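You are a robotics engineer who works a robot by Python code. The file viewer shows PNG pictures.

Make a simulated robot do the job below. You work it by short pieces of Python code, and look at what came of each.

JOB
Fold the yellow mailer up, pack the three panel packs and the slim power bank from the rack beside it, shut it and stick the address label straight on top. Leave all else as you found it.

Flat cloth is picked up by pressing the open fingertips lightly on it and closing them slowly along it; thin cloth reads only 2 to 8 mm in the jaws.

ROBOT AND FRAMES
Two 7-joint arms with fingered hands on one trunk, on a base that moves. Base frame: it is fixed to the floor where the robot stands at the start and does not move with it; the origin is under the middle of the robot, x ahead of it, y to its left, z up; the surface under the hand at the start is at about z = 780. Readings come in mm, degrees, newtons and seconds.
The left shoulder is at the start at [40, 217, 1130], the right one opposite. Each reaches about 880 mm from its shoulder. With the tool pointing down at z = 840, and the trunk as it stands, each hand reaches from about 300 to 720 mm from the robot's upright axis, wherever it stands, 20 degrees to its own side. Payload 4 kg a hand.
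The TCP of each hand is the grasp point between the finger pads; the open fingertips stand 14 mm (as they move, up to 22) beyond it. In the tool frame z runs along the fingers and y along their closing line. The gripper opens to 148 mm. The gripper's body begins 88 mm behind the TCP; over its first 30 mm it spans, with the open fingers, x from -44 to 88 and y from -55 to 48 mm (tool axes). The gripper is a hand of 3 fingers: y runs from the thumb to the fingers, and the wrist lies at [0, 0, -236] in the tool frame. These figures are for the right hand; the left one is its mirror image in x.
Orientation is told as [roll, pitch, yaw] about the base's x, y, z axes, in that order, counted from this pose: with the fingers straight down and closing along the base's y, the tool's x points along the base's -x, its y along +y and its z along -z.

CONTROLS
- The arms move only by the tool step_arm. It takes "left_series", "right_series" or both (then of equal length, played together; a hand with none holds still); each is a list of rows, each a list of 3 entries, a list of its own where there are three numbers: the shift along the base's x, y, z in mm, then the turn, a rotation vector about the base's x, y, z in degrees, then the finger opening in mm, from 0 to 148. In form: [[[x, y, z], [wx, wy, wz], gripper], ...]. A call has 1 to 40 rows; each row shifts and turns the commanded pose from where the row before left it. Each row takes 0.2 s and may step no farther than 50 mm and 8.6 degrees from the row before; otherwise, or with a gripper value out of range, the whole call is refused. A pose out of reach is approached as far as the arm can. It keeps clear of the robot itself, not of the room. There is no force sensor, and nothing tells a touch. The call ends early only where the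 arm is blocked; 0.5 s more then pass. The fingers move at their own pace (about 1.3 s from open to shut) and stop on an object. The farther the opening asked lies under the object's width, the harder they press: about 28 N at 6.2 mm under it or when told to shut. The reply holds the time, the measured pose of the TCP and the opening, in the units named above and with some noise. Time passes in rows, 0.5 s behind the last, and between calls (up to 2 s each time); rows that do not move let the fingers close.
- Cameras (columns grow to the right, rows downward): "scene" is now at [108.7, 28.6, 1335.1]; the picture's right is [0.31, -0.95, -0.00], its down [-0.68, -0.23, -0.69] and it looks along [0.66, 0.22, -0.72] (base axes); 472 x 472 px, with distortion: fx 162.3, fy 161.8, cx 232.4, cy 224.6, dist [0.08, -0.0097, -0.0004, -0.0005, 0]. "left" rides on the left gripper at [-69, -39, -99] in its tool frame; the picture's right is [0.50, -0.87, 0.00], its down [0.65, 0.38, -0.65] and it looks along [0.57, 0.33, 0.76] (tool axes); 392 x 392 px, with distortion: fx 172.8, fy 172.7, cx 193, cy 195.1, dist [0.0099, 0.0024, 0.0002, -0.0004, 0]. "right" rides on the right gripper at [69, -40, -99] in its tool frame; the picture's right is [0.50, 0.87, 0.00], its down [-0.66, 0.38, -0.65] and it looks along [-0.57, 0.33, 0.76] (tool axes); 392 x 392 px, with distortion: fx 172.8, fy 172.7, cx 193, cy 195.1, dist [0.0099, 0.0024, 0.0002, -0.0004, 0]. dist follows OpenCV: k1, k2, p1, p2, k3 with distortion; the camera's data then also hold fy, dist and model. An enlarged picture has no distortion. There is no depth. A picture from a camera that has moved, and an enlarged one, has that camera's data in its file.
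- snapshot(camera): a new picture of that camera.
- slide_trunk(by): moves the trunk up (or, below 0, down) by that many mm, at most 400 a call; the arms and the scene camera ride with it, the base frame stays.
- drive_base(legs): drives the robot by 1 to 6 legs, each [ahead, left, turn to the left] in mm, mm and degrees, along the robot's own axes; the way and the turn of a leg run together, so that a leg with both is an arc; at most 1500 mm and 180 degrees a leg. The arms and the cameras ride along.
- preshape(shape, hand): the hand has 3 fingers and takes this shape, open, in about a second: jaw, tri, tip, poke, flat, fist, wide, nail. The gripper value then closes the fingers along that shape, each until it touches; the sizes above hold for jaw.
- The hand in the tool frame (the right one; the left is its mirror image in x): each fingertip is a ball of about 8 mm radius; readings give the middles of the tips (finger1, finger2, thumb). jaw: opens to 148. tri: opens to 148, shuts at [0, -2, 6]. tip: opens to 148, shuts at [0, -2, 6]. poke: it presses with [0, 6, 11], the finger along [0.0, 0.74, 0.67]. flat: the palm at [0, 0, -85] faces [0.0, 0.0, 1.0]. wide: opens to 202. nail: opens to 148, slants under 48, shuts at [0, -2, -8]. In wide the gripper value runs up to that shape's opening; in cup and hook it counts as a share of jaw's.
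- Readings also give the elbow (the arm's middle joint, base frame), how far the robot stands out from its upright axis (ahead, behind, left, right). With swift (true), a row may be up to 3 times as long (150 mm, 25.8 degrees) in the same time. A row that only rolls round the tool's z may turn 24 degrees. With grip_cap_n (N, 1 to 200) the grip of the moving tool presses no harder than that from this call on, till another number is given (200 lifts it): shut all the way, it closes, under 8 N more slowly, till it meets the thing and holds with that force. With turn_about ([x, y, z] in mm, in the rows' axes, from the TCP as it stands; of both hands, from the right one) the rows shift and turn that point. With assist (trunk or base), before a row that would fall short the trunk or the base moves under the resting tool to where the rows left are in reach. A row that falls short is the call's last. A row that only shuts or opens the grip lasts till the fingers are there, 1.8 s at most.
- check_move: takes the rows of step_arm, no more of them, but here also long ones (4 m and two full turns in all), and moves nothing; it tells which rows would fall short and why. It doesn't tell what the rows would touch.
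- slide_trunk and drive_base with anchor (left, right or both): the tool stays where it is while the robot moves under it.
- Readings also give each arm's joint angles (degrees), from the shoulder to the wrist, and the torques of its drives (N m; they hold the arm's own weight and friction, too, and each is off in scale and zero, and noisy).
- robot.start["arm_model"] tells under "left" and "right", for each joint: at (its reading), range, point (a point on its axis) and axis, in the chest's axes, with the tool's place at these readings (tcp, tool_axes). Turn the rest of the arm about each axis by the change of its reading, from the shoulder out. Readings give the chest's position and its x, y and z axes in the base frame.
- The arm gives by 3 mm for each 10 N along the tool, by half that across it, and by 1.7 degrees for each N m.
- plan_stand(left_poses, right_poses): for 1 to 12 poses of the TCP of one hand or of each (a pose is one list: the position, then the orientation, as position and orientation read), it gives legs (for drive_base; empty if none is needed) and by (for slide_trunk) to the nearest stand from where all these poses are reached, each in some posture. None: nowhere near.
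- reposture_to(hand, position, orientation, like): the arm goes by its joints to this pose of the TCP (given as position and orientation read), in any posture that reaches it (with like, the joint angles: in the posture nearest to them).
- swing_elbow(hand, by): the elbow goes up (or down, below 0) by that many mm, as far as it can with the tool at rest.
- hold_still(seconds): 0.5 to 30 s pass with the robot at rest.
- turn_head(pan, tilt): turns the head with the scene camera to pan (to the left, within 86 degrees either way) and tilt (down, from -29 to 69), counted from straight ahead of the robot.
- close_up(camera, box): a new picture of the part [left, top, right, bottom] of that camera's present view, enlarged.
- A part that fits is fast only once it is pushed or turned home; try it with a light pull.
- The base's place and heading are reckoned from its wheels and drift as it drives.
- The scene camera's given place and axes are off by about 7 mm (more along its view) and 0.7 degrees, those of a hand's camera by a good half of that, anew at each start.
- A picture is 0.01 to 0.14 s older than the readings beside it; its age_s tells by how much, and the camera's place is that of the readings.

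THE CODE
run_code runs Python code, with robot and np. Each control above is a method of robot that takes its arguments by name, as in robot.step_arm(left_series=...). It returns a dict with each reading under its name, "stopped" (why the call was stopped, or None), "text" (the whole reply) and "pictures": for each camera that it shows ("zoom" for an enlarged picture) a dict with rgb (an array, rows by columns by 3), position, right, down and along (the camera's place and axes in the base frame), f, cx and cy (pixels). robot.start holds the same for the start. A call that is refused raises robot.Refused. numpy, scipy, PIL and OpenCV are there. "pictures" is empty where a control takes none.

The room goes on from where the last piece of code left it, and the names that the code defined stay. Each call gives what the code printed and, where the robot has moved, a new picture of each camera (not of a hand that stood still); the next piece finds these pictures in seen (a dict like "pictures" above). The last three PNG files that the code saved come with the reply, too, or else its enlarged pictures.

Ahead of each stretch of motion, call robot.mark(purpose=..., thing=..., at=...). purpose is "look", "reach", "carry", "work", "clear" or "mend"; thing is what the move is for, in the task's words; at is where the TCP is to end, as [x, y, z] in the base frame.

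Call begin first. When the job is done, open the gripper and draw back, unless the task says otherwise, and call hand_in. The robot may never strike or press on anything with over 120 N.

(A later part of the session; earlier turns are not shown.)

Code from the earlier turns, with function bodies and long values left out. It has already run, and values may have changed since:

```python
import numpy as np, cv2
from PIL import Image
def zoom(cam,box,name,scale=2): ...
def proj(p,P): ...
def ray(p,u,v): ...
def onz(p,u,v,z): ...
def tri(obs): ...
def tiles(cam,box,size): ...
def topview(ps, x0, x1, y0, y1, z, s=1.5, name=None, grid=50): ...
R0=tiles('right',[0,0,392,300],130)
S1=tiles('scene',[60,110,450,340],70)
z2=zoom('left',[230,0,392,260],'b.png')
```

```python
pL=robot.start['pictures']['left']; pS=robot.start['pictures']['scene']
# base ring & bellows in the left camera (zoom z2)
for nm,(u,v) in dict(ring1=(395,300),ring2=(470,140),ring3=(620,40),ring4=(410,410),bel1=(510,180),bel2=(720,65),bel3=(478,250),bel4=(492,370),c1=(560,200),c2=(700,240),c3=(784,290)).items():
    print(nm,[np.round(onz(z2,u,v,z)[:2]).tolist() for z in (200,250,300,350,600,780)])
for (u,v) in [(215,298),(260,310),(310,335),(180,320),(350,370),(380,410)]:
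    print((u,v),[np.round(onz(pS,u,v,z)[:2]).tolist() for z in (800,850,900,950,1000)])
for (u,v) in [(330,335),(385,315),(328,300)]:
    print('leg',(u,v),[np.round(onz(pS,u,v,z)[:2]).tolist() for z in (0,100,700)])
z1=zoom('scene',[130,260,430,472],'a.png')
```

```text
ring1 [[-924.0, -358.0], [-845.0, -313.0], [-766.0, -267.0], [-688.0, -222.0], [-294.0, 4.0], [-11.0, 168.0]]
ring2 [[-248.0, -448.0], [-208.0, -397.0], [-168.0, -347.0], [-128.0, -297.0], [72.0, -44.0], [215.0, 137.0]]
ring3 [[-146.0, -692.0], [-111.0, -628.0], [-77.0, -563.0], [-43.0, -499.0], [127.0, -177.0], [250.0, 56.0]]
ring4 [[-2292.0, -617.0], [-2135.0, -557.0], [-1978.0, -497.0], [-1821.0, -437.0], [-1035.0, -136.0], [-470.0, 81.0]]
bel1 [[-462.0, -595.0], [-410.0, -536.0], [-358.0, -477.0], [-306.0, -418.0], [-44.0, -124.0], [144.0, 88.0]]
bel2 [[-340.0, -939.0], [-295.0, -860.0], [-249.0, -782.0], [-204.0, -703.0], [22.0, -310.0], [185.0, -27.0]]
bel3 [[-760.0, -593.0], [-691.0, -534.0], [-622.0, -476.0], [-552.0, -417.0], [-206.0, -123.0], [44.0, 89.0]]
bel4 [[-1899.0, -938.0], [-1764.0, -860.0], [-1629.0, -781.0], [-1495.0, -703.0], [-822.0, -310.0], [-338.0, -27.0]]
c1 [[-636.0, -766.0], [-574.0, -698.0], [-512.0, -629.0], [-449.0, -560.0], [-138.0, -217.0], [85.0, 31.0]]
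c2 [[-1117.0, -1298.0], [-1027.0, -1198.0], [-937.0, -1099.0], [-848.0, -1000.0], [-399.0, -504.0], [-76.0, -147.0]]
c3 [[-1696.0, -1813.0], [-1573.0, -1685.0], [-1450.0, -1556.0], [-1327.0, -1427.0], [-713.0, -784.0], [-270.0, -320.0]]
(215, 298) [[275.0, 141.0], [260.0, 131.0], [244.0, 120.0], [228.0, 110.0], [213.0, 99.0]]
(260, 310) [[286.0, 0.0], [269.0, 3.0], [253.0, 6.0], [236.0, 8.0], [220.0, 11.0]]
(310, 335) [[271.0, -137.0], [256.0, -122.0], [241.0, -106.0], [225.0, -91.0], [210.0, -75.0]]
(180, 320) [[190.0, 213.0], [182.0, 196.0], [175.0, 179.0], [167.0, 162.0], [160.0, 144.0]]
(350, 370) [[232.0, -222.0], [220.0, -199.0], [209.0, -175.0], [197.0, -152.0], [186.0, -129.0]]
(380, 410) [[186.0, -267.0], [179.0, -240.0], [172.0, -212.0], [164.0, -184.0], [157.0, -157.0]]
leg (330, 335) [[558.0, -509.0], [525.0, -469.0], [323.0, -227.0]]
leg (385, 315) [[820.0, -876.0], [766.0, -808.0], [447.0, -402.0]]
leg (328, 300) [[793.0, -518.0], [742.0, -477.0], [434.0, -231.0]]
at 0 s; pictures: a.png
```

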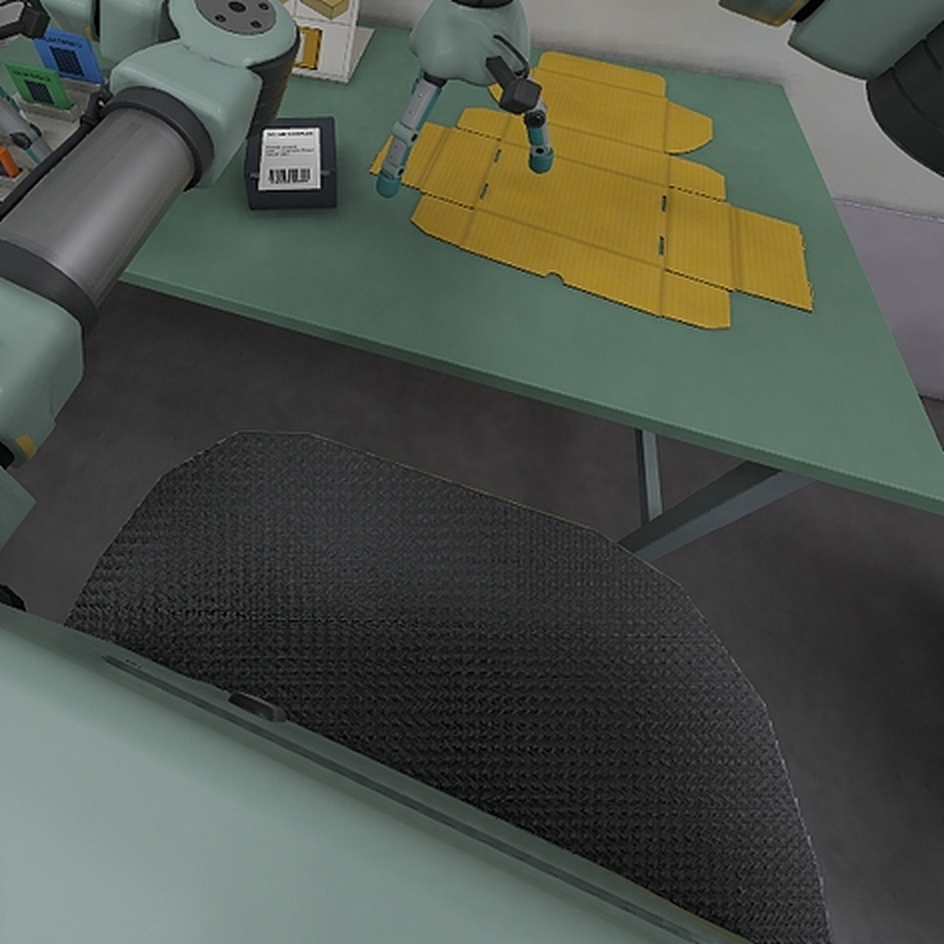

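```python
for nm,(u,v) in dict(ring1=(395,300),ring2=(470,140),ring3=(620,40),ring4=(410,410),bel1=(510,180),bel2=(720,65),bel3=(478,250),bel4=(492,370),c1=(560,200),c2=(700,240),c3=(784,290)).items():
    print(nm,[np.round(onz(z2,u/2,v/2,z)[:2]).tolist() for z in (200,250,300,350,600,780)])
from scipy.spatial.transform import Rotation as Rot
R0m=np.array([[-1,0,0],[0,1,0],[0,0,-1.]])
def o2R(o): return Rot.from_euler('xyz',o,degrees=True).as_matrix()@R0m
def R2o(R): return Rot.from_matrix(R@R0m.T).as_euler('xyz',degrees=True)
AM=robot.start['arm_model']
def fk_chest(h,q):
    m=AM[h]; R=np.eye(3); t=np.zeros(3); pts=[]
    for i in range(7):
        p=np.array(m['point'][i]); a=np.array(m['axis'][i]); a=a/np.linalg.norm(a)
        pts.append(R@p+t)
        Ri=Rot.from_rotvec(a*np.radians(q[i]-m['at'][i])).as_matrix()
        t=R@(p-Ri@p)+t; R=R@Ri
    return R@np.array(m['tcp'])+t, R@np.array(m['tool_axes']).T, np.array(pts)
st=robot.start
for h in ('left','right'):
    p,R,pts=fk_chest(h,st[h+'_joint angles']); C=np.array(st['chest axes']).T
    print(h,C@p+st['chest position'],R2o(C@R))
    print(np.linalg.norm(pts[3]-pts[1]),np.linalg.norm(pts[5]-pts[3]),np.linalg.norm(p-pts[5]))
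import inspect
print([a for a in dir(robot) if not a.startswith('_')])
```

```text
ring1 [[123.0, 248.0], [141.0, 258.0], [160.0, 269.0], [179.0, 279.0], [272.0, 332.0], [340.0, 370.0]]
ring2 [[257.0, 117.0], [268.0, 135.0], [279.0, 153.0], [290.0, 171.0], [345.0, 262.0], [385.0, 327.0]]
ring3 [[263.0, -50.0], [274.0, -22.0], [284.0, 6.0], [295.0, 33.0], [348.0, 171.0], [387.0, 271.0]]
ring4 [[-58.0, 270.0], [-29.0, 280.0], [0.0, 289.0], [29.0, 298.0], [174.0, 345.0], [279.0, 378.0]]
bel1 [[189.0, 79.0], [204.0, 99.0], [219.0, 119.0], [234.0, 140.0], [308.0, 241.0], [362.0, 314.0]]
bel2 [[181.0, -151.0], [196.0, -118.0], [211.0, -85.0], [227.0, -51.0], [304.0, 116.0], [359.0, 237.0]]
bel3 [[128.0, 129.0], [146.0, 147.0], [165.0, 164.0], [183.0, 181.0], [275.0, 268.0], [341.0, 331.0]]
bel4 [[-57.0, 139.0], [-28.0, 156.0], [1.0, 173.0], [30.0, 189.0], [175.0, 273.0], [279.0, 334.0]]
c1 [[133.0, 24.0], [151.0, 47.0], [169.0, 71.0], [187.0, 94.0], [278.0, 211.0], [343.0, 295.0]]
c2 [[-15.0, -142.0], [12.0, -109.0], [39.0, -76.0], [65.0, -43.0], [198.0, 122.0], [294.0, 240.0]]
c3 [[-150.0, -253.0], [-116.0, -213.0], [-82.0, -174.0], [-47.0, -135.0], [124.0, 61.0], [248.0, 203.0]]
left [376.64793192 469.00412784 976.54117919] [ 0.00893659 -0.21341247 -0.10150805]
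366.5087845769036 279.3209771946084 235.71060646404834
right [515.14838708  45.96288278 998.69291093] [ 0.09604569 -0.25964449 -0.04450107]
366.46627532185397 279.4035589596679 235.71298224449816
['Refused', 'start']
at 0 s; pictures: none, as the robot has not moved
```

```python
def frame(x,y,yaw,z=780.):
    c,s=np.cos(np.radians(yaw)),np.sin(np.radians(yaw))
    return dict(o=np.array([x,y,z]),R=np.array([[c,-s,0],[s,c,0],[0,0,1.]]),yaw=yaw)
BX=frame(702,-126,-6.5)
def B(u,v,w,F=None):
    F=F or BX; return F['o']+F['R']@np.array([u,v,w],float)
def toB(P,F=None):
    F=F or BX; return (np.asarray(P,float)-F['o'])@F['R']
def planeview(ps,O,ax_r,ax_u,r0,r1,u0,u1,s=2,name=None,grid=20):
    H=int((u1-u0)*s);W=int((r1-r0)*s)
    us=u1-(np.arange(H)+.5)/s; rs=r0+(np.arange(W)+.5)/s
    P=np.asarray(O)[None,None]+us[:,None,None]*np.asarray(ax_u)+rs[None,:,None]*np.asarray(ax_r)
    out=np.zeros((H,W,3),np.uint8); best=np.zeros((H,W))
    for p in ps:
        uv,zz=proj(p,P); h,w=p['rgb'].shape[:2]
        m=np.minimum(np.minimum(uv[...,0],w-1-uv[...,0]),np.minimum(uv[...,1],h-1-uv[...,1])); m[zz<=0]=-1
        im=cv2.remap(p['rgb'],uv[...,0].astype(np.float32),uv[...,1].astype(np.float32),cv2.INTER_CUBIC)
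        k=m>best; out[k]=im[k]; best[k]=m[k]
    raw=out.copy()
    if grid:
        for a in range(int(np.ceil(u0/grid))*grid,int(u1)+1,grid):
            r=int((u1-a)*s); cv2.putText(out,str(a),(2,r+4),0,0.38,(255,255,255),1)
            for b in range(int(np.ceil(r0/grid))*grid,int(r1)+1,grid):
                cv2.drawMarker(out,(int((b-r0)*s),r),(255,0,0),cv2.MARKER_CROSS,3,1)
        for b in range(int(np.ceil(r0/grid))*grid,int(r1)+1,grid):
            cv2.putText(out,str(-b),(int((b-r0)*s)-14,12),0,0.35,(255,255,255),1)
    if name: Image.fromarray(out).save(name)
    return raw
def boxview(ps,w,u0,u1,v0,v1,s=2,name='a.png',grid=20,F=None):
    F=F or BX
    return planeview(ps,B(0,0,w,F),-F['R'][:,1],F['R'][:,0],-v1,-v0,u0,u1,s,name,grid)
t=boxview(S1,3,-170,390,-300,300,s=2.3,name='a.png')
t=boxview(R0,3,-170,390,-300,300,s=2.3,name='b.png')
```

```text
at 0 s; pictures: a.png, b.png
```

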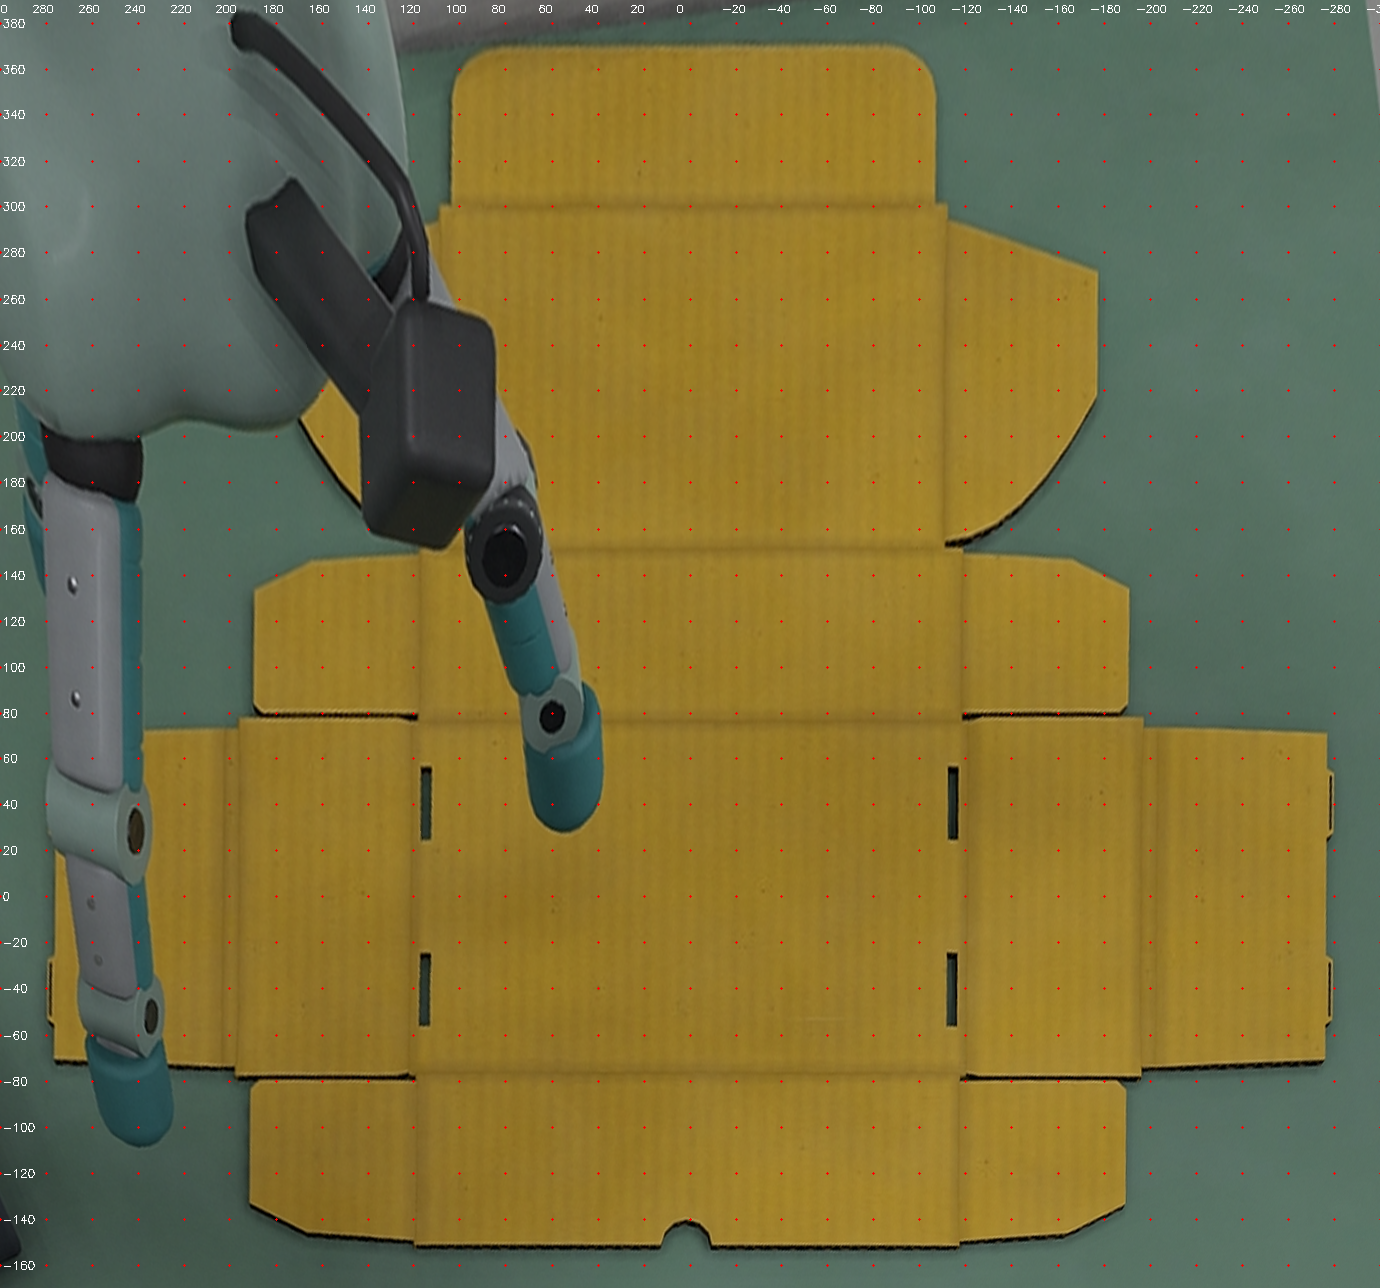

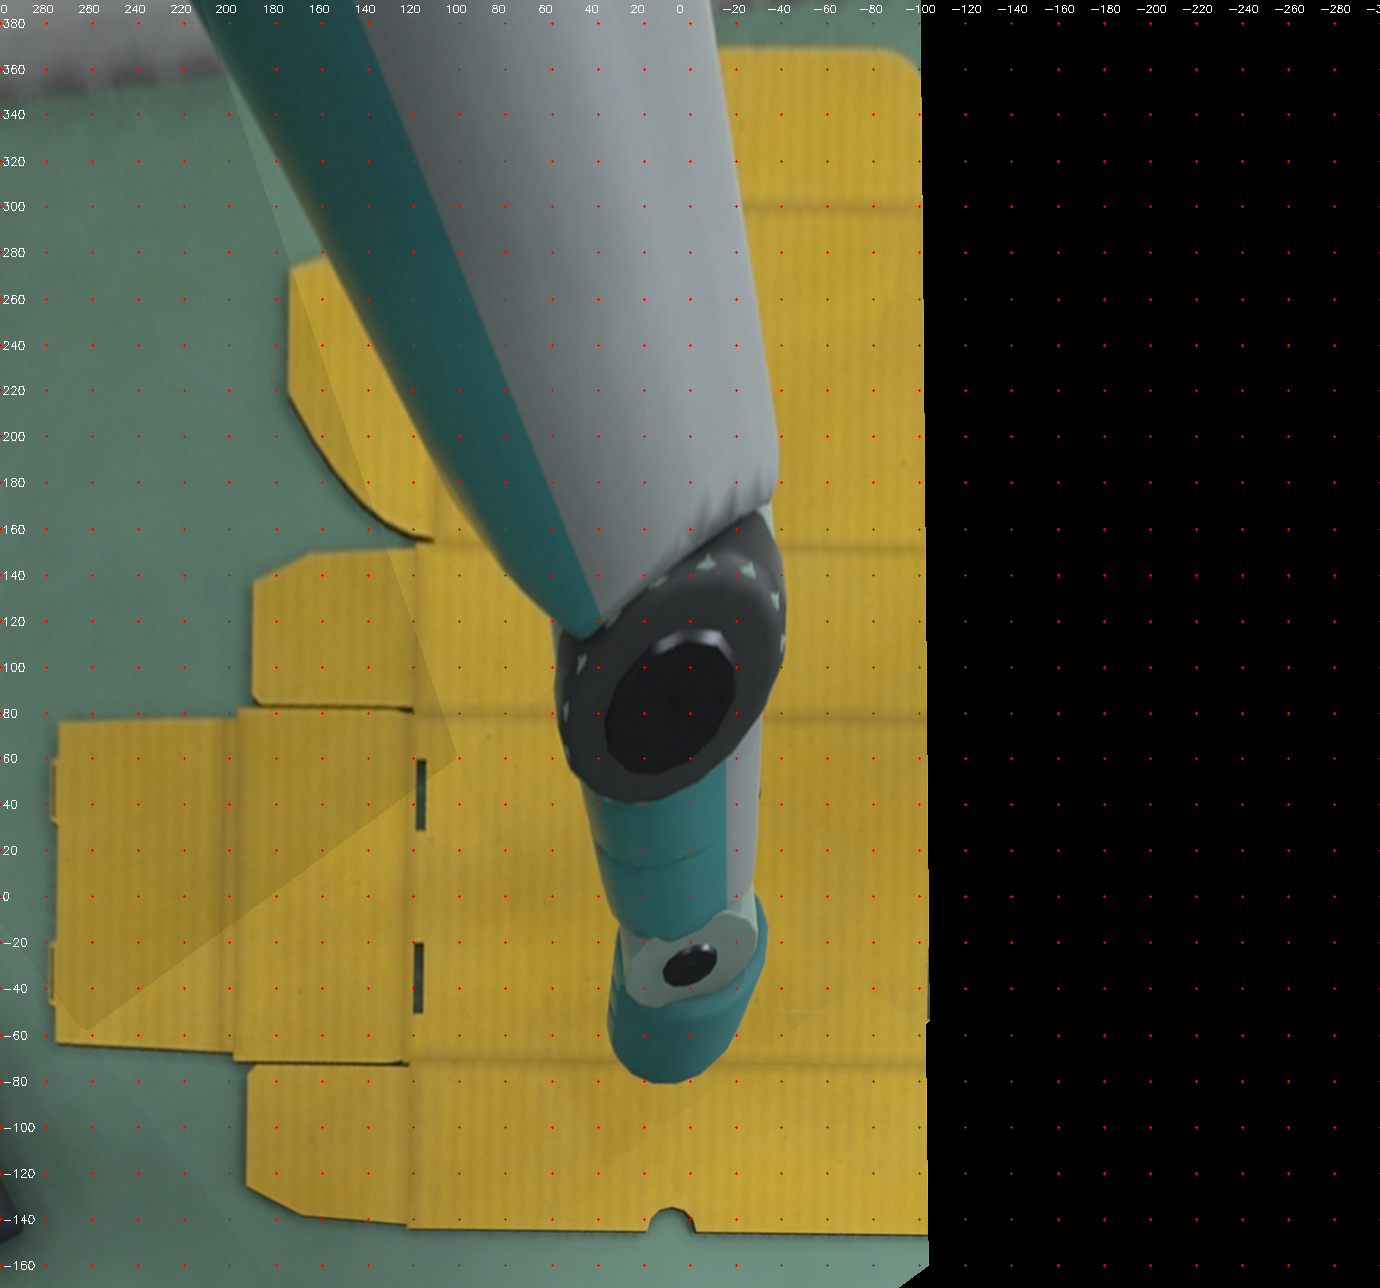

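```python
from scipy.optimize import least_squares
def rodr(a,th):
    K=np.array([[0,-a[2],a[1]],[a[2],0,-a[0]],[-a[1],a[0],0]]); return np.eye(3)+np.sin(th)*K+(1-np.cos(th))*K@K
_AM={h:dict(P=np.array(AM[h]['point']),A=np.array(AM[h]['axis'])/np.linalg.norm(AM[h]['axis'],axis=1)[:,None],at=np.array(AM[h]['at']),lo=np.array(AM[h]['range'])[:,0],hi=np.array(AM[h]['range'])[:,1],tcp=np.array(AM[h]['tcp']),T=np.array(AM[h]['tool_axes']).T) for h in AM}
def fkj(h,q):
    m=_AM[h]; R=np.eye(3); t=np.zeros(3); pts=np.zeros((7,3)); ax=np.zeros((7,3))
    for i in range(7):
        p=m['P'][i]; pts[i]=R@p+t; ax[i]=R@m['A'][i]
        Ri=rodr(m['A'][i],np.radians(q[i]-m['at'][i])); t=R@(p-Ri@p)+t; R=R@Ri
    return R@m['tcp']+t,R@m['T'],pts,ax
def ik(h,p,R,q0,it=80):
    m=_AM[h]; q=np.array(q0,float)
    for k in range(it):
        pp,RR,pts,ax=fkj(h,q)
        e=np.r_[(p-pp)/250,Rot.from_matrix(R@RR.T).as_rotvec()]
        if np.linalg.norm(e)<2e-3: return q,True
        J=np.vstack([np.cross(ax,pp-pts).T/250,ax.T])
        dq=np.degrees(J.T@np.linalg.solve(J@J.T+0.003*np.eye(6),e)); s=np.abs(dq).max()
        if s>20: dq*=20/s
        q=np.clip(q+dq,m['lo']+2,m['hi']-2)
    return q,False
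def postures(h,p,R,stand,n=60,seed=0):
    # stand=(x,y,heading,chest z)
    F=frame(stand[0],stand[1],stand[2],stand[3]); pc=(p-F['o'])@F['R']; Rc=F['R'].T@R
    rng=np.random.default_rng(seed); m=_AM[h]; out=[]
    for i in range(n):
        q,ok=ik(h,pc,Rc,rng.uniform(m['lo'],m['hi']))
        if ok: out.append((q,fkj(h,q)[2][3]))
    return out
def tool(ydir,tilt=0.,side=0.,F=None):
    # tool y points along azimuth ydir (deg, in box frame); tilt: fingers lean toward +tool y (wrist goes back over the thumb); side: lean toward +tool x
    F=F or BX
    a=np.radians(ydir); y=np.array([np.cos(a),np.sin(a),0]); z=np.array([0,0,-1.]); x=np.cross(y,z)
    R=np.stack([x,y,z],1)
    R=R@rodr([1,0,0],-np.radians(tilt))@rodr([0,1,0],np.radians(side))
    return F['R']@R
print(R2o(tool(0,20)),tool(0,20)[:,2])
np.set_printoptions(precision=1,suppress=True,linewidth=170)
def show(h,p,R,stand,n=50):
    o=postures(h,p,R,stand,n); o.sort(key=lambda a:(np.sign(a[0][5]),a[0][2]))
    print(h,np.round(p),len(o))
    for q,e in o[::max(1,len(o)//7)]: print('   ',np.round(q),np.round(e))
for cz in (1130,1260):
    stand=(175,-66,-6.5,cz); print('chest',cz)
    show('right',B(-140,-60,10),tool(0,20),stand)
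    show('left',B(10,70,15),tool(120,0),stand)
```

```text
[ 20.    0.  -96.5] [ 0.33982159 -0.03871778 -0.93969262]
chest 1130
right [ 556. -170.  790.] 15
    [ 111.    0. -143.  129.   67.  -60.  159.] [ 384. -202.  110.]
    [ 101.   11. -131.  129.   76.  -77.  151.] [ 394. -263.   54.]
    [  60.   23.  -83.  129.   95. -134.  147.] [ 339. -334. -167.]
    [  46.   19.  -66.  129.  108. -162.  154.] [ 296. -312. -237.]
    [ 103.    9. -133.  129. -147.   73.  -68.] [ 393. -251.   67.]
    [  80.   22. -106.  129. -162.  107. -102.] [ 378. -325.  -65.]
    [  80.   22. -106.  129. -162.  107. -102.] [ 378. -325.  -65.]
    [  46.   19.  -66.  129.  144.  162. -170.] [ 297. -313. -237.]
left [720. -58. 795.] 12
    [  51.    5.  -38.   79.  109. -162. -126.] [ 336.  227. -207.]
    [ 107.    3. -145.   79.  -66.   52.  -22.] [391. 218.  85.]
    [ 102.    9. -134.   79.  -82.   62.  -19.] [395. 249.  59.]
    [ 101.   10. -131.   79.  -86.   64.  -19.] [395. 255.  52.]
    [  95.   14. -119.   79. -100.   75.  -19.] [395. 278.  18.]
    [  94.   14. -118.   80. -101.   76.  -19.] [395. 279.  16.]
    [  92.   15. -114.   79. -106.   80.  -20.] [394. 285.   3.]
    [  88.   17. -107.   79. -113.   86.  -22.] [392. 292. -16.]
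    [  75.   18.  -84.   79. -138.  108.  -33.] [380. 299. -86.]
    [  67.   16.  -69.   79. -157.  122.  -45.] [ 369.  289. -129.]
    [  65.   15.  -67.   79. -160.  125.  -47.] [ 367.  286. -136.]
    [  65.   15.  -66.   79. -162.  126.  -48.] [ 366.  284. -140.]
chest 1260
right [ 556. -170.  790.] 22
    [  85.    7. -140.  115.   59.  -72.  154.] [ 396. -240.  -53.]
    [  68.   20. -116.  115.   64.  -93.  139.] [ 357. -315. -144.]
    [  12.    8.  -43.  115.   48. -130.   90.] [ 132. -250. -351.]
    [   5.   -0.  -32.  115.   38. -129.   75.] [  95. -199. -360.]
    [  88.    2. -145.  115. -160.   67.  -58.] [ 399. -215.  -34.]
    [  86.    5. -142.  115. -161.   70.  -63.] [ 398. -231.  -46.]
    [  9.   5. -38. 115. 130. 130. 170.] [ 115. -228. -357.]
    [ -2. -16. -17. 115. 118. 120. 147.] [  54. -109. -349.]
left [720. -58. 795.] 17
    [  43.    3.  -40.   66.   71. -123. -163.] [ 303.  216. -248.]
    [  36.  -21.    8.   66.   22. -126.  166.] [ 263.   89. -256.]
    [  88.    3. -141.   66.  -79.   51.  -20.] [399. 214. -36.]
    [  84.    6. -131.   66.  -92.   58.  -19.] [396. 234. -55.]
    [  73.   12. -106.   66. -120.   78.  -25.] [ 379.  266. -112.]
    [  55.   11.  -68.   66. -160.  106.  -45.] [ 338.  261. -198.]
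    [  54.   11.  -66.   66. -162.  107.  -46.] [ 336.  259. -202.]
    [ 36. -15.  -3.  66. 123. 130. -98.] [ 267.  119. -265.]
    [  36.  -21.    8.   66.  113.  126. -103.] [ 263.   89. -256.]
at 0 s; pictures: none, as the robot has not moved
```

```python
CMD={}; ST={}; LOG=[]
def upd(r):
    global ST
    if 'left_position' in r: ST=r
    return r
def meas(h,r=None):
    r=r or ST; return np.array(r[h+'_position'],float),o2R(r[h+'_orientation'])
def sync(h,g=None):
    p,R=meas(h); CMD[h]=[p,R,g if g is not None else (CMD[h][2] if h in CMD else 148.)]
def rep(r=None,hands=('left','right')):
    r=r or ST
    print('t',r['time_s'],'stopped:',r['stopped'],'| base',r['robot x, y, heading'],'chest z',r['chest position'][2])
    for h in hands:
        p,R=meas(h,r); c=CMD[h]
        print(' ',h,'box',toB(p),'err',BX['R'].T@(p-c[0]),'rot err',np.degrees(BX['R'].T@Rot.from_matrix(R@c[1].T).as_rotvec()),'gap',r[h+'_finger_gap'],r[h+'_shape'],'q',np.round(r[h+'_joint angles']))
        print('     tips(box)',[np.round(toB(p+R@np.array(t)),1).tolist() for t in r[h+'_fingertips']])
def mkrows(plan,v=40.,w=8.):
    # plan: list of dicts {'left':(p,R,g),'right':(p,R,g),'n':rows,'v':mm per row}; None keeps a value
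    hands=[h for h in ('left','right') if any(h in s for s in plan)]
    cur={h:list(CMD[h]) for h in hands}; rows={h:[] for h in hands}; poses={h:[] for h in hands}
    for s in plan:
        tg={}; n=s.get('n',1)
        for h in hands:
            t=list(s.get(h,(None,None,None))); t=[cur[h][i] if t[i] is None else t[i] for i in range(3)]; t[0]=np.array(t[0],float); tg[h]=t
            d=np.linalg.norm(t[0]-cur[h][0]); a=np.degrees(Rot.from_matrix(t[1]@cur[h][1].T).magnitude())
            n=max(n,int(np.ceil(d/s.get('v',v)-1e-6)),int(np.ceil(a/s.get('w',w)-1e-6)))
        for h in hands:
            t=tg[h]; d=(t[0]-cur[h][0])/n; rv=Rot.from_matrix(t[1]@cur[h][1].T).as_rotvec()/n
            for k in range(1,n+1):
                g=float(t[2]) if not s.get('ramp') else float(cur[h][2]+(t[2]-cur[h][2])*k/n)
                rows[h].append([d.tolist(),np.degrees(rv).tolist(),g])
                poses[h].append([cur[h][0]+d*k,Rot.from_rotvec(rv*k).as_matrix()@cur[h][1],g])
            cur[h]=t
    return rows,poses
def chk(plan,**k):
    rows,_=mkrows(plan,**k); n=len(next(iter(rows.values())))
    r=robot.check_move(**{h+'_series':rows[h][:40] for h in rows}); print(n,'rows:',r['text']); return r
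def go(plan,v=40.,w=8.,quiet=False,**kw):
    rows,poses=mkrows(plan,v,w); n=len(next(iter(rows.values())))
    for i in range(0,n,40):
        r=upd(robot.step_arm(**{h+'_series':rows[h][i:i+40] for h in rows},**kw)); LOG.append(r)
        for h in rows: CMD[h]=list(poses[h][min(i+39,n-1)])
        if r['stopped']:
            print('STOPPED',r['stopped']); print(r['text'][:600]); break
    if not quiet: rep(r)
    return r
upd(robot.start); sync('left'); sync('right')
robot.mark(purpose='reach',thing='yellow mailer',at=B(-160,-60,120).tolist())
r=upd(robot.slide_trunk(by=100)); print(r['text'][:200])
r=upd(robot.drive_base(legs=[[170,-56,-6.4]])); print(r['text'])
sync('left'); sync('right'); rep()
```

```text
time_s: 1.8
left_position: [381.0, 470.9, 1071.1]
left_orientation: [-0.1, 0.2, -0.1]
left_finger_gap: 147.8
left_shape: jaw
left_fingertips: [[-71.4, 40.5, 5.4], [71.2, 40.7, 5.5], [-0.4, -82.0, 6.0]
time_s: 4.4
left_position: [593.6, 361.8, 1073.4]
left_orientation: [0.0, 0.1, -6.3]
left_finger_gap: 147.8
left_shape: jaw
left_fingertips: [[-71.4, 40.5, 5.4], [71.2, 40.7, 5.5], [-0.4, -82.0, 6.0]]
left_joint angles: [87.3, -5.9, 70.6, 109.1, 32.2, 140.2, 112.5]
left_joint torques: [17.27, 0.05, -5.68, -0.52, 0.03, 0.09, 0.15]
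left_elbow: [593.5, 96.3, 1217.6]
right_position: [685.0, -75.3, 1096.3]
right_orientation: [0.0, 0.0, -6.5]
right_finger_gap: 148.0
right_shape: jaw
right_fingertips: [[70.8, 41.2, 6.0], [-71.1, 41.3, 6.6], [0.4, -81.8, 6.2]]
right_joint angles: [101.5, 3.3, -87.8, 74.3, -119.6, 117.8, 122.2]
right_joint torques: [18.63, 2.11, 5.52, -0.79, 0.25, -0.1, -0.29]
right_elbow: [538.0, -314.0, 1300.4]
trunk travel left (down, up): [-397.0, 109.0]
robot x, y, heading: [164.8, -62.7, -6.2]
stands out: [602.0, 276.0, 529.0, 278.0]
chest position: [170.4, -63.4, 1226.3]
chest axes: [[0.9939, -0.1101, -0.0045], [0.1101, 0.9939, -0.0014], [0.0046, 0.0009, 1.0]]
head pan, tilt: [18.2, 45.8]
t 4.4 stopped: None | base [164.8, -62.7, -6.2] chest z 1226.3
  left box [-162.9  472.4  293.4] err [0. 0. 0.] rot err [0. 0. 0.] gap 147.8 jaw q [ 87.  -6.  71. 109.  32. 140. 112.]
     tips(box) [[-91.7, 513.1, 287.9], [-234.3, 512.8, 288.0], [-162.2, 390.4, 287.4]]
  right box [-22.6  48.4 316.3] err [0. 0. 0.] rot err [0. 0. 0.] gap 148.0 jaw q [ 102.    3.  -88.   74. -120.  118.  122.]
     tips(box) [[-93.4, 89.6, 310.3], [48.5, 89.7, 309.7], [-23.0, -33.4, 310.1]]
at 4 s; pictures: scene, right, left
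```

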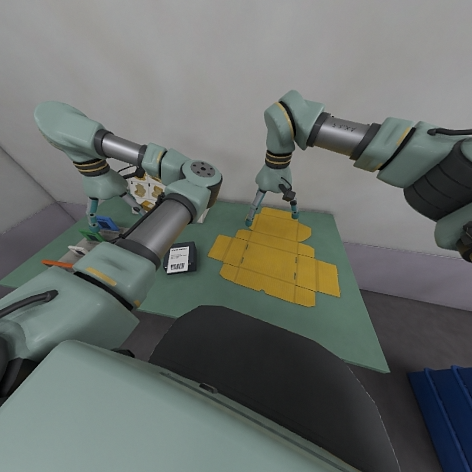

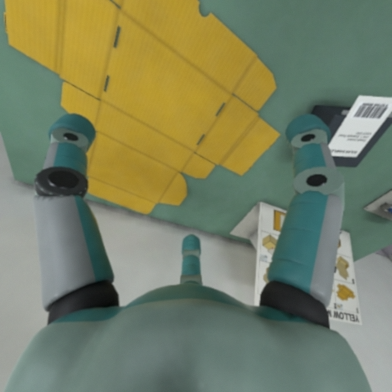

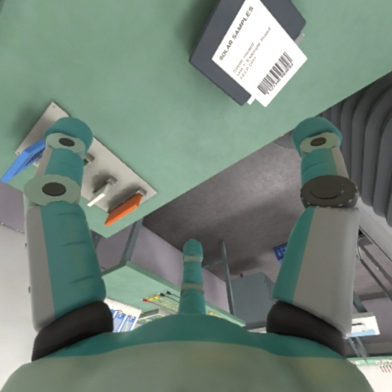

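```python
ST1=ST
S2=tiles('scene',[190,195,350,320],60)
R2=tiles('right',[0,0,300,230],100)
L2lab=robot.close_up(camera='left',box=[185,0,315,130])['pictures']['zoom']
L2rack=robot.close_up(camera='left',box=[0,90,165,255])['pictures']['zoom']
R2lab=robot.close_up(camera='right',box=[300,85,392,177])['pictures']['zoom']
S2lab=robot.close_up(camera='scene',box=[155,230,210,285])['pictures']['zoom']
S2rack=robot.close_up(camera='scene',box=[35,205,125,295])['pictures']['zoom']
def save(p,name,scale=2):
    im=Image.fromarray(p['rgb']); im.resize((int(im.width*scale),int(im.height*scale)),Image.LANCZOS).save(name)
def side(ps,name,scale=2):
    ims=[cv2.resize(p['rgb'] if isinstance(p,dict) else p,None,fx=scale,fy=scale,interpolation=cv2.INTER_CUBIC) for p in ps]
    H=max(i.shape[0] for i in ims); ims=[np.pad(i,((0,H-i.shape[0]),(0,4),(0,0))) for i in ims]
    Image.fromarray(np.hstack(ims)).save(name)
c1=robot.close_up(camera='scene',box=[120,165,175,220])['pictures']['zoom']
c2=robot.close_up(camera='right',box=[245,195,370,330])['pictures']['zoom']
side([c1,c2['rgb'][::-1,::-1]],'a.png')
side([L2rack,S2rack],'b.png')
side([L2lab,R2lab],'c.png')
```

```text
at 4 s; pictures: a.png, b.png, c.png
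```

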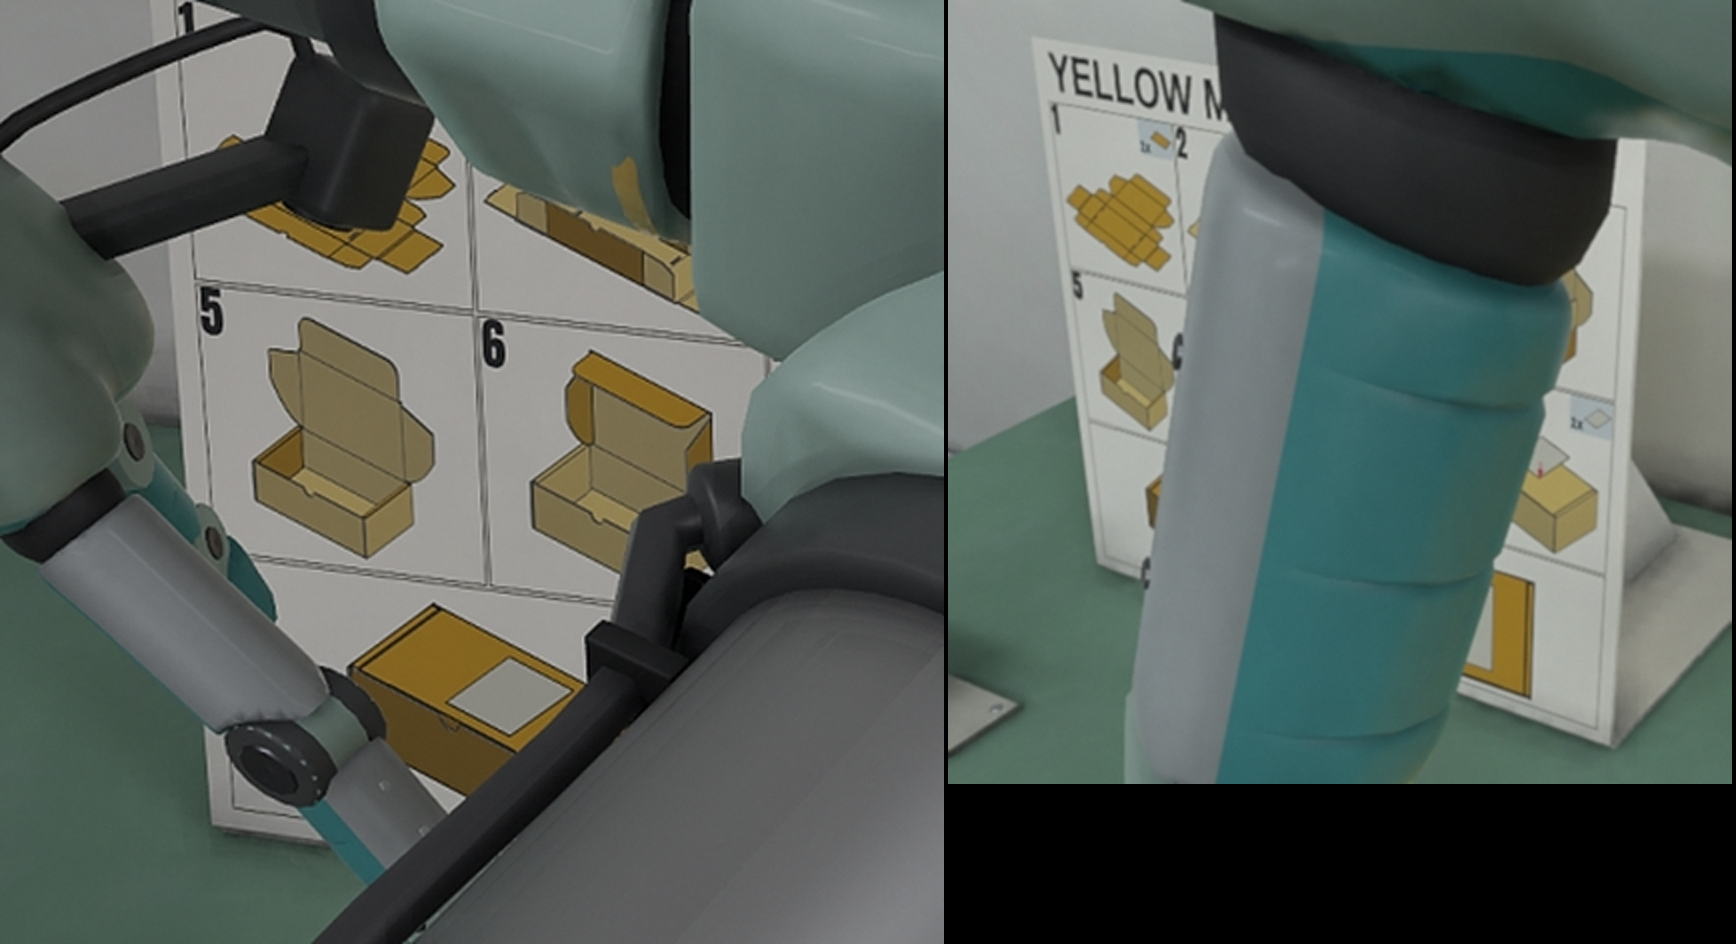

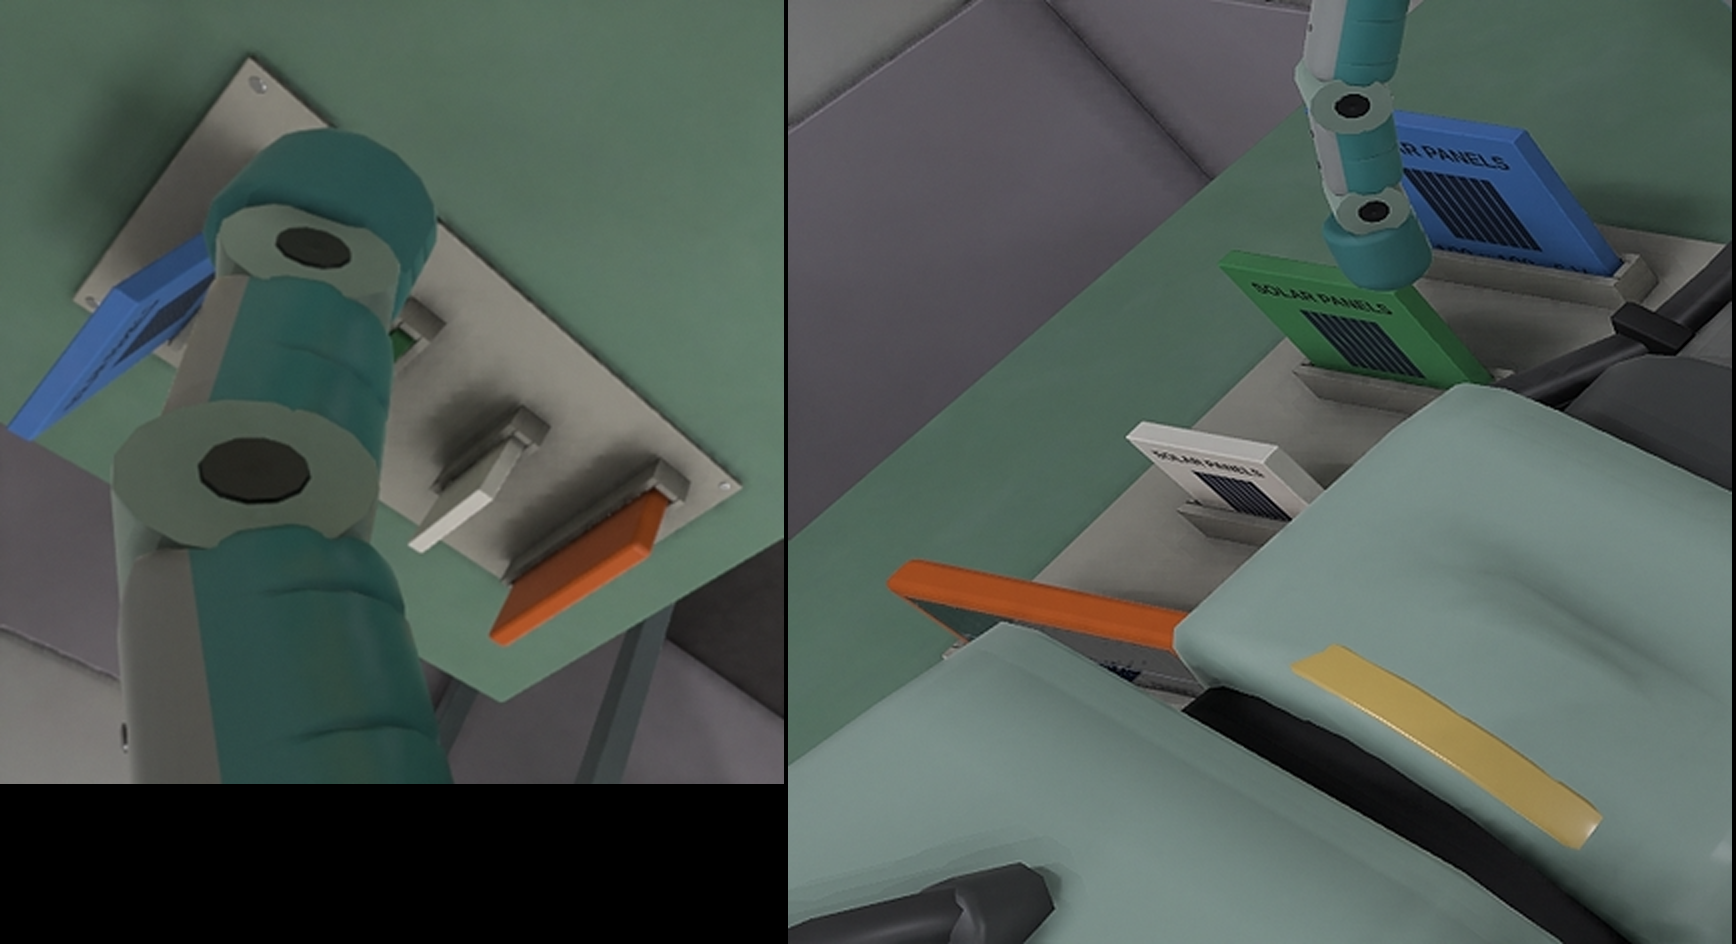

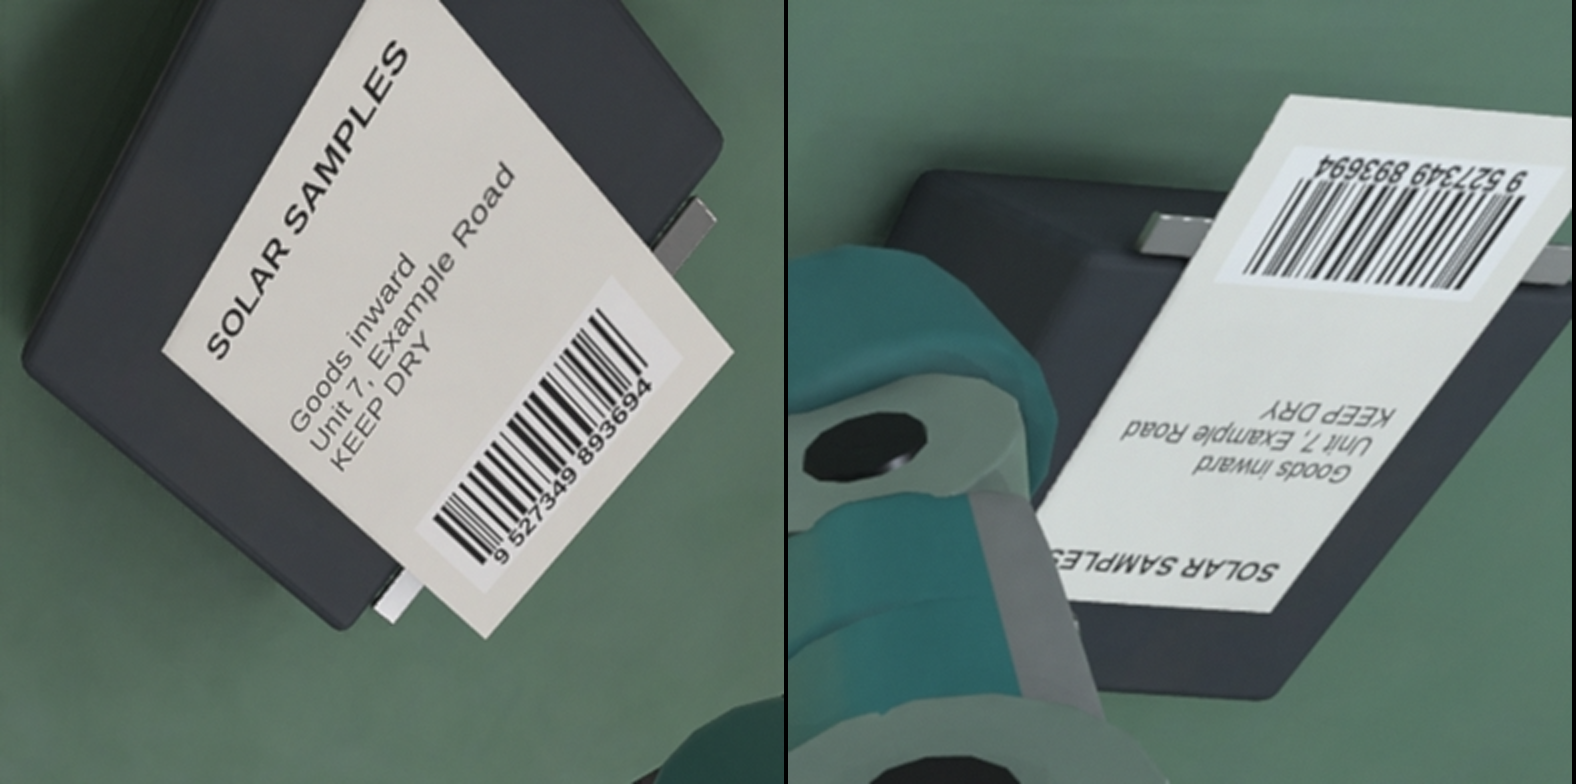

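```python
t=boxview(S2,3,-170,390,-300,300,s=2.0,name='a.png')
t=boxview(R2,3,-170,390,-300,300,s=2.0,name='b.png')
```

```text
at 4 s; pictures: a.png, b.png
```

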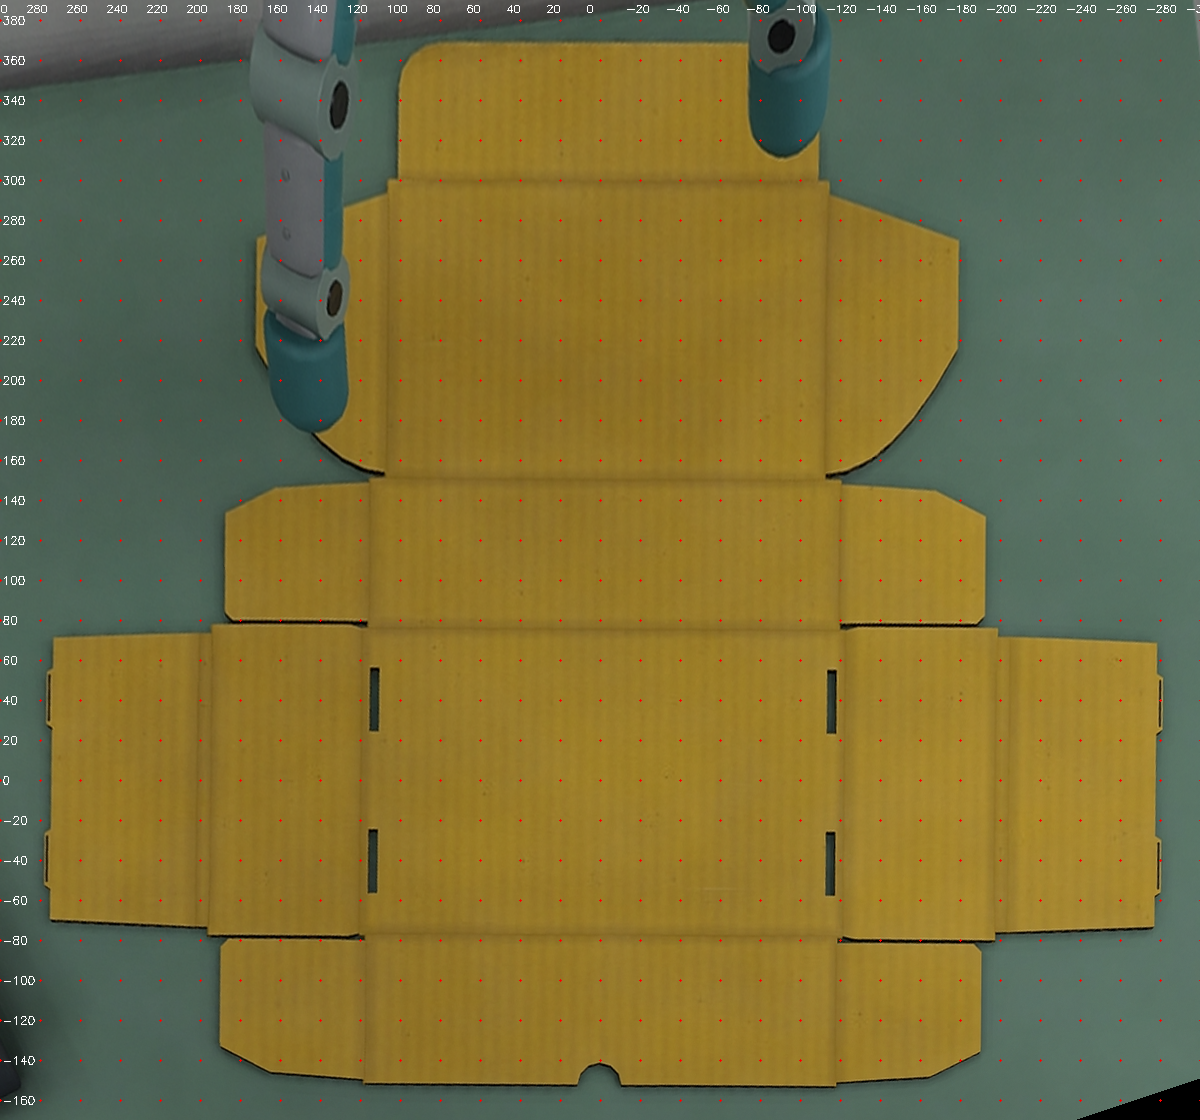

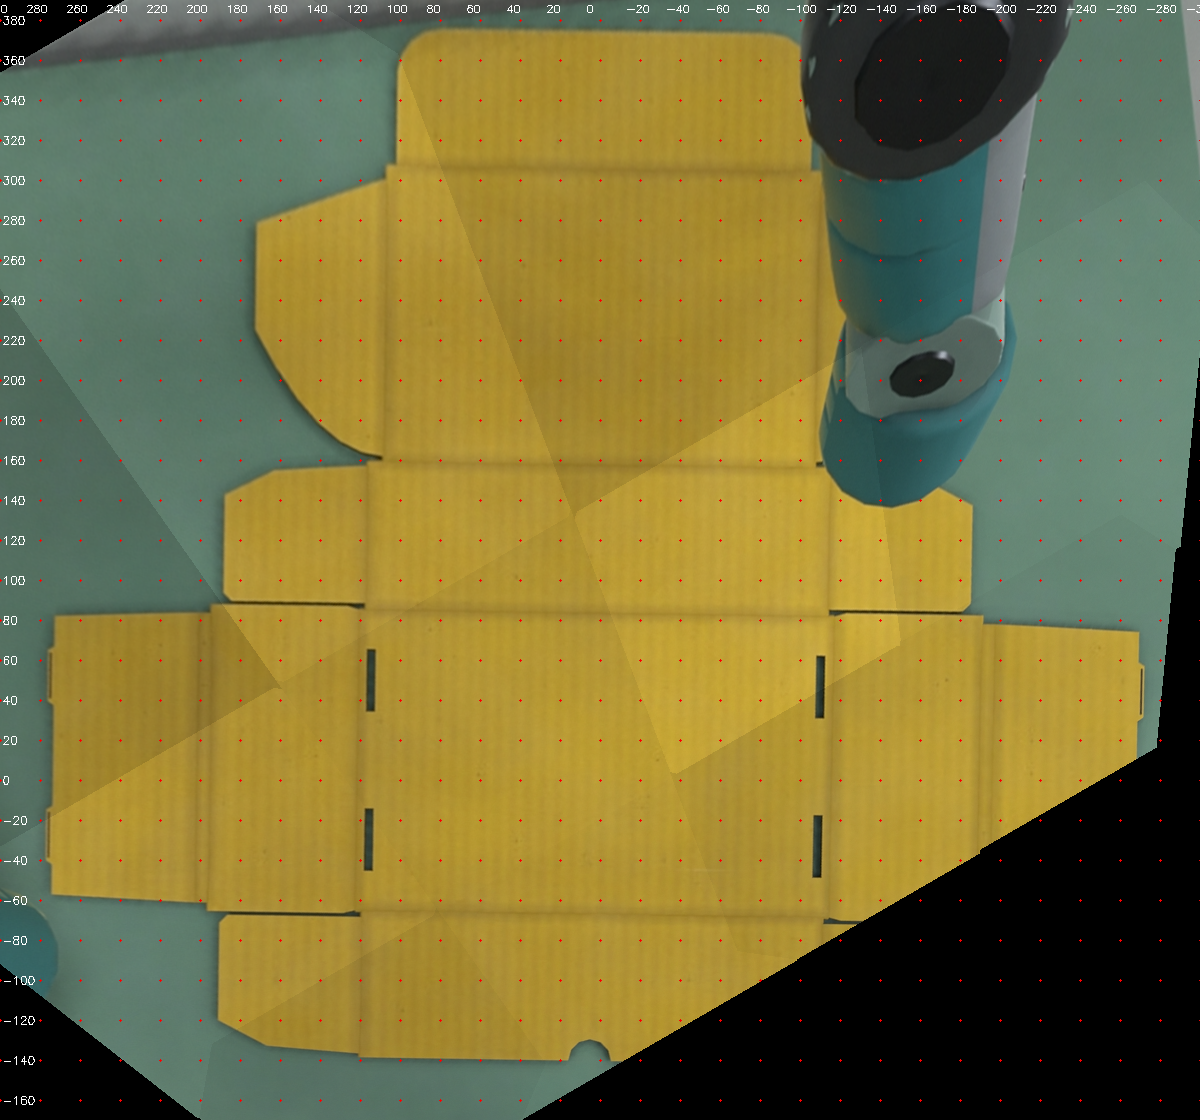

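```python
FAZ={'f1':30.,'f2':150.,'th':-90.}   # tool azimuth of each tip (by sign of x: f1 is +x, f2 is -x)
def ori(lifter,az,tilt=0.,lean=0.,F=None):
    """orientation in which the named tip lies behind, and the hand's middle lies from it toward azimuth az (box frame);
    tilt leans the fingers toward az; lean leans them toward az+90"""
    F=F or BX
    yaw=az-(180-(FAZ[lifter]+180))
    R=rodr([0,0,1],np.radians(yaw))@R0m
    a=np.radians(az); d=np.array([np.cos(a),np.sin(a),0]); n=np.array([-np.sin(a),np.cos(a),0])
    R=rodr(d,np.radians(lean))@rodr(n,-np.radians(tilt))@R
    return F['R']@R
print(R2o(ori('th',90)),R2o(ori('f1',0)),ori('f1',0,20)[:,2],ori('th',90,0,20)[:,2], ori('f1',0)@np.array([71,41,0]))
BX=frame(*B(5,0,0)[:2],-6.9,778.)
pl=[{'right':(B(-150,-60,75),ori('f1',0,20),42.)}]
chk(pl)
robot.mark(purpose='reach',thing='front wall of the mailer',at=B(-150,-60,75).tolist())
r=upd(robot.preshape(shape='nail',hand='right')); print(r['right_fingertips'],r['right_finger_gap'])
go(pl)
```

```text
[ 0.   0.  -6.5] [ 0.   0.  23.5] [ 0.3 -0.  -0.9] [-0.3  0.  -0.9] [-81.5   9.3   0. ]
8 rows: every row is in reach
right fingertips at the last pose, as now bent (base frame): [[476.0, -160.0, 819.0], [599.0, -103.0, 862.0], [582.0, -244.0, 861.0]]
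[[70.8, 41.2, 6.0], [-71.1, 41.3, 6.6], [0.4, -81.8, 6.2]] 148.0
t 8.2 stopped: None | base [164.8, -62.7, -6.2] chest z 1225.8
  left box [-170.6  469.6  295.6] err [ 0.6 -1.6  0.2] rot err [0. 0. 0.] gap 147.8 jaw q [ 87.  -6.  70. 109.  32. 140. 113.]
     tips(box) [[-99.7, 510.8, 290.1], [-242.2, 509.5, 290.2], [-169.4, 387.6, 289.6]]
  right box [-150.9  -60.2   75.4] err [-0.9 -0.2  0.4] rot err [-0.  -0.1 -0.1] gap 41.1 nail q [  80.   21. -112.  128. -164.  102.  144.]
     tips(box) [[-179.7, -60.0, 74.7], [-140.7, -36.1, 88.8], [-140.5, -85.8, 88.4]]
at 8 s; pictures: scene, right
```

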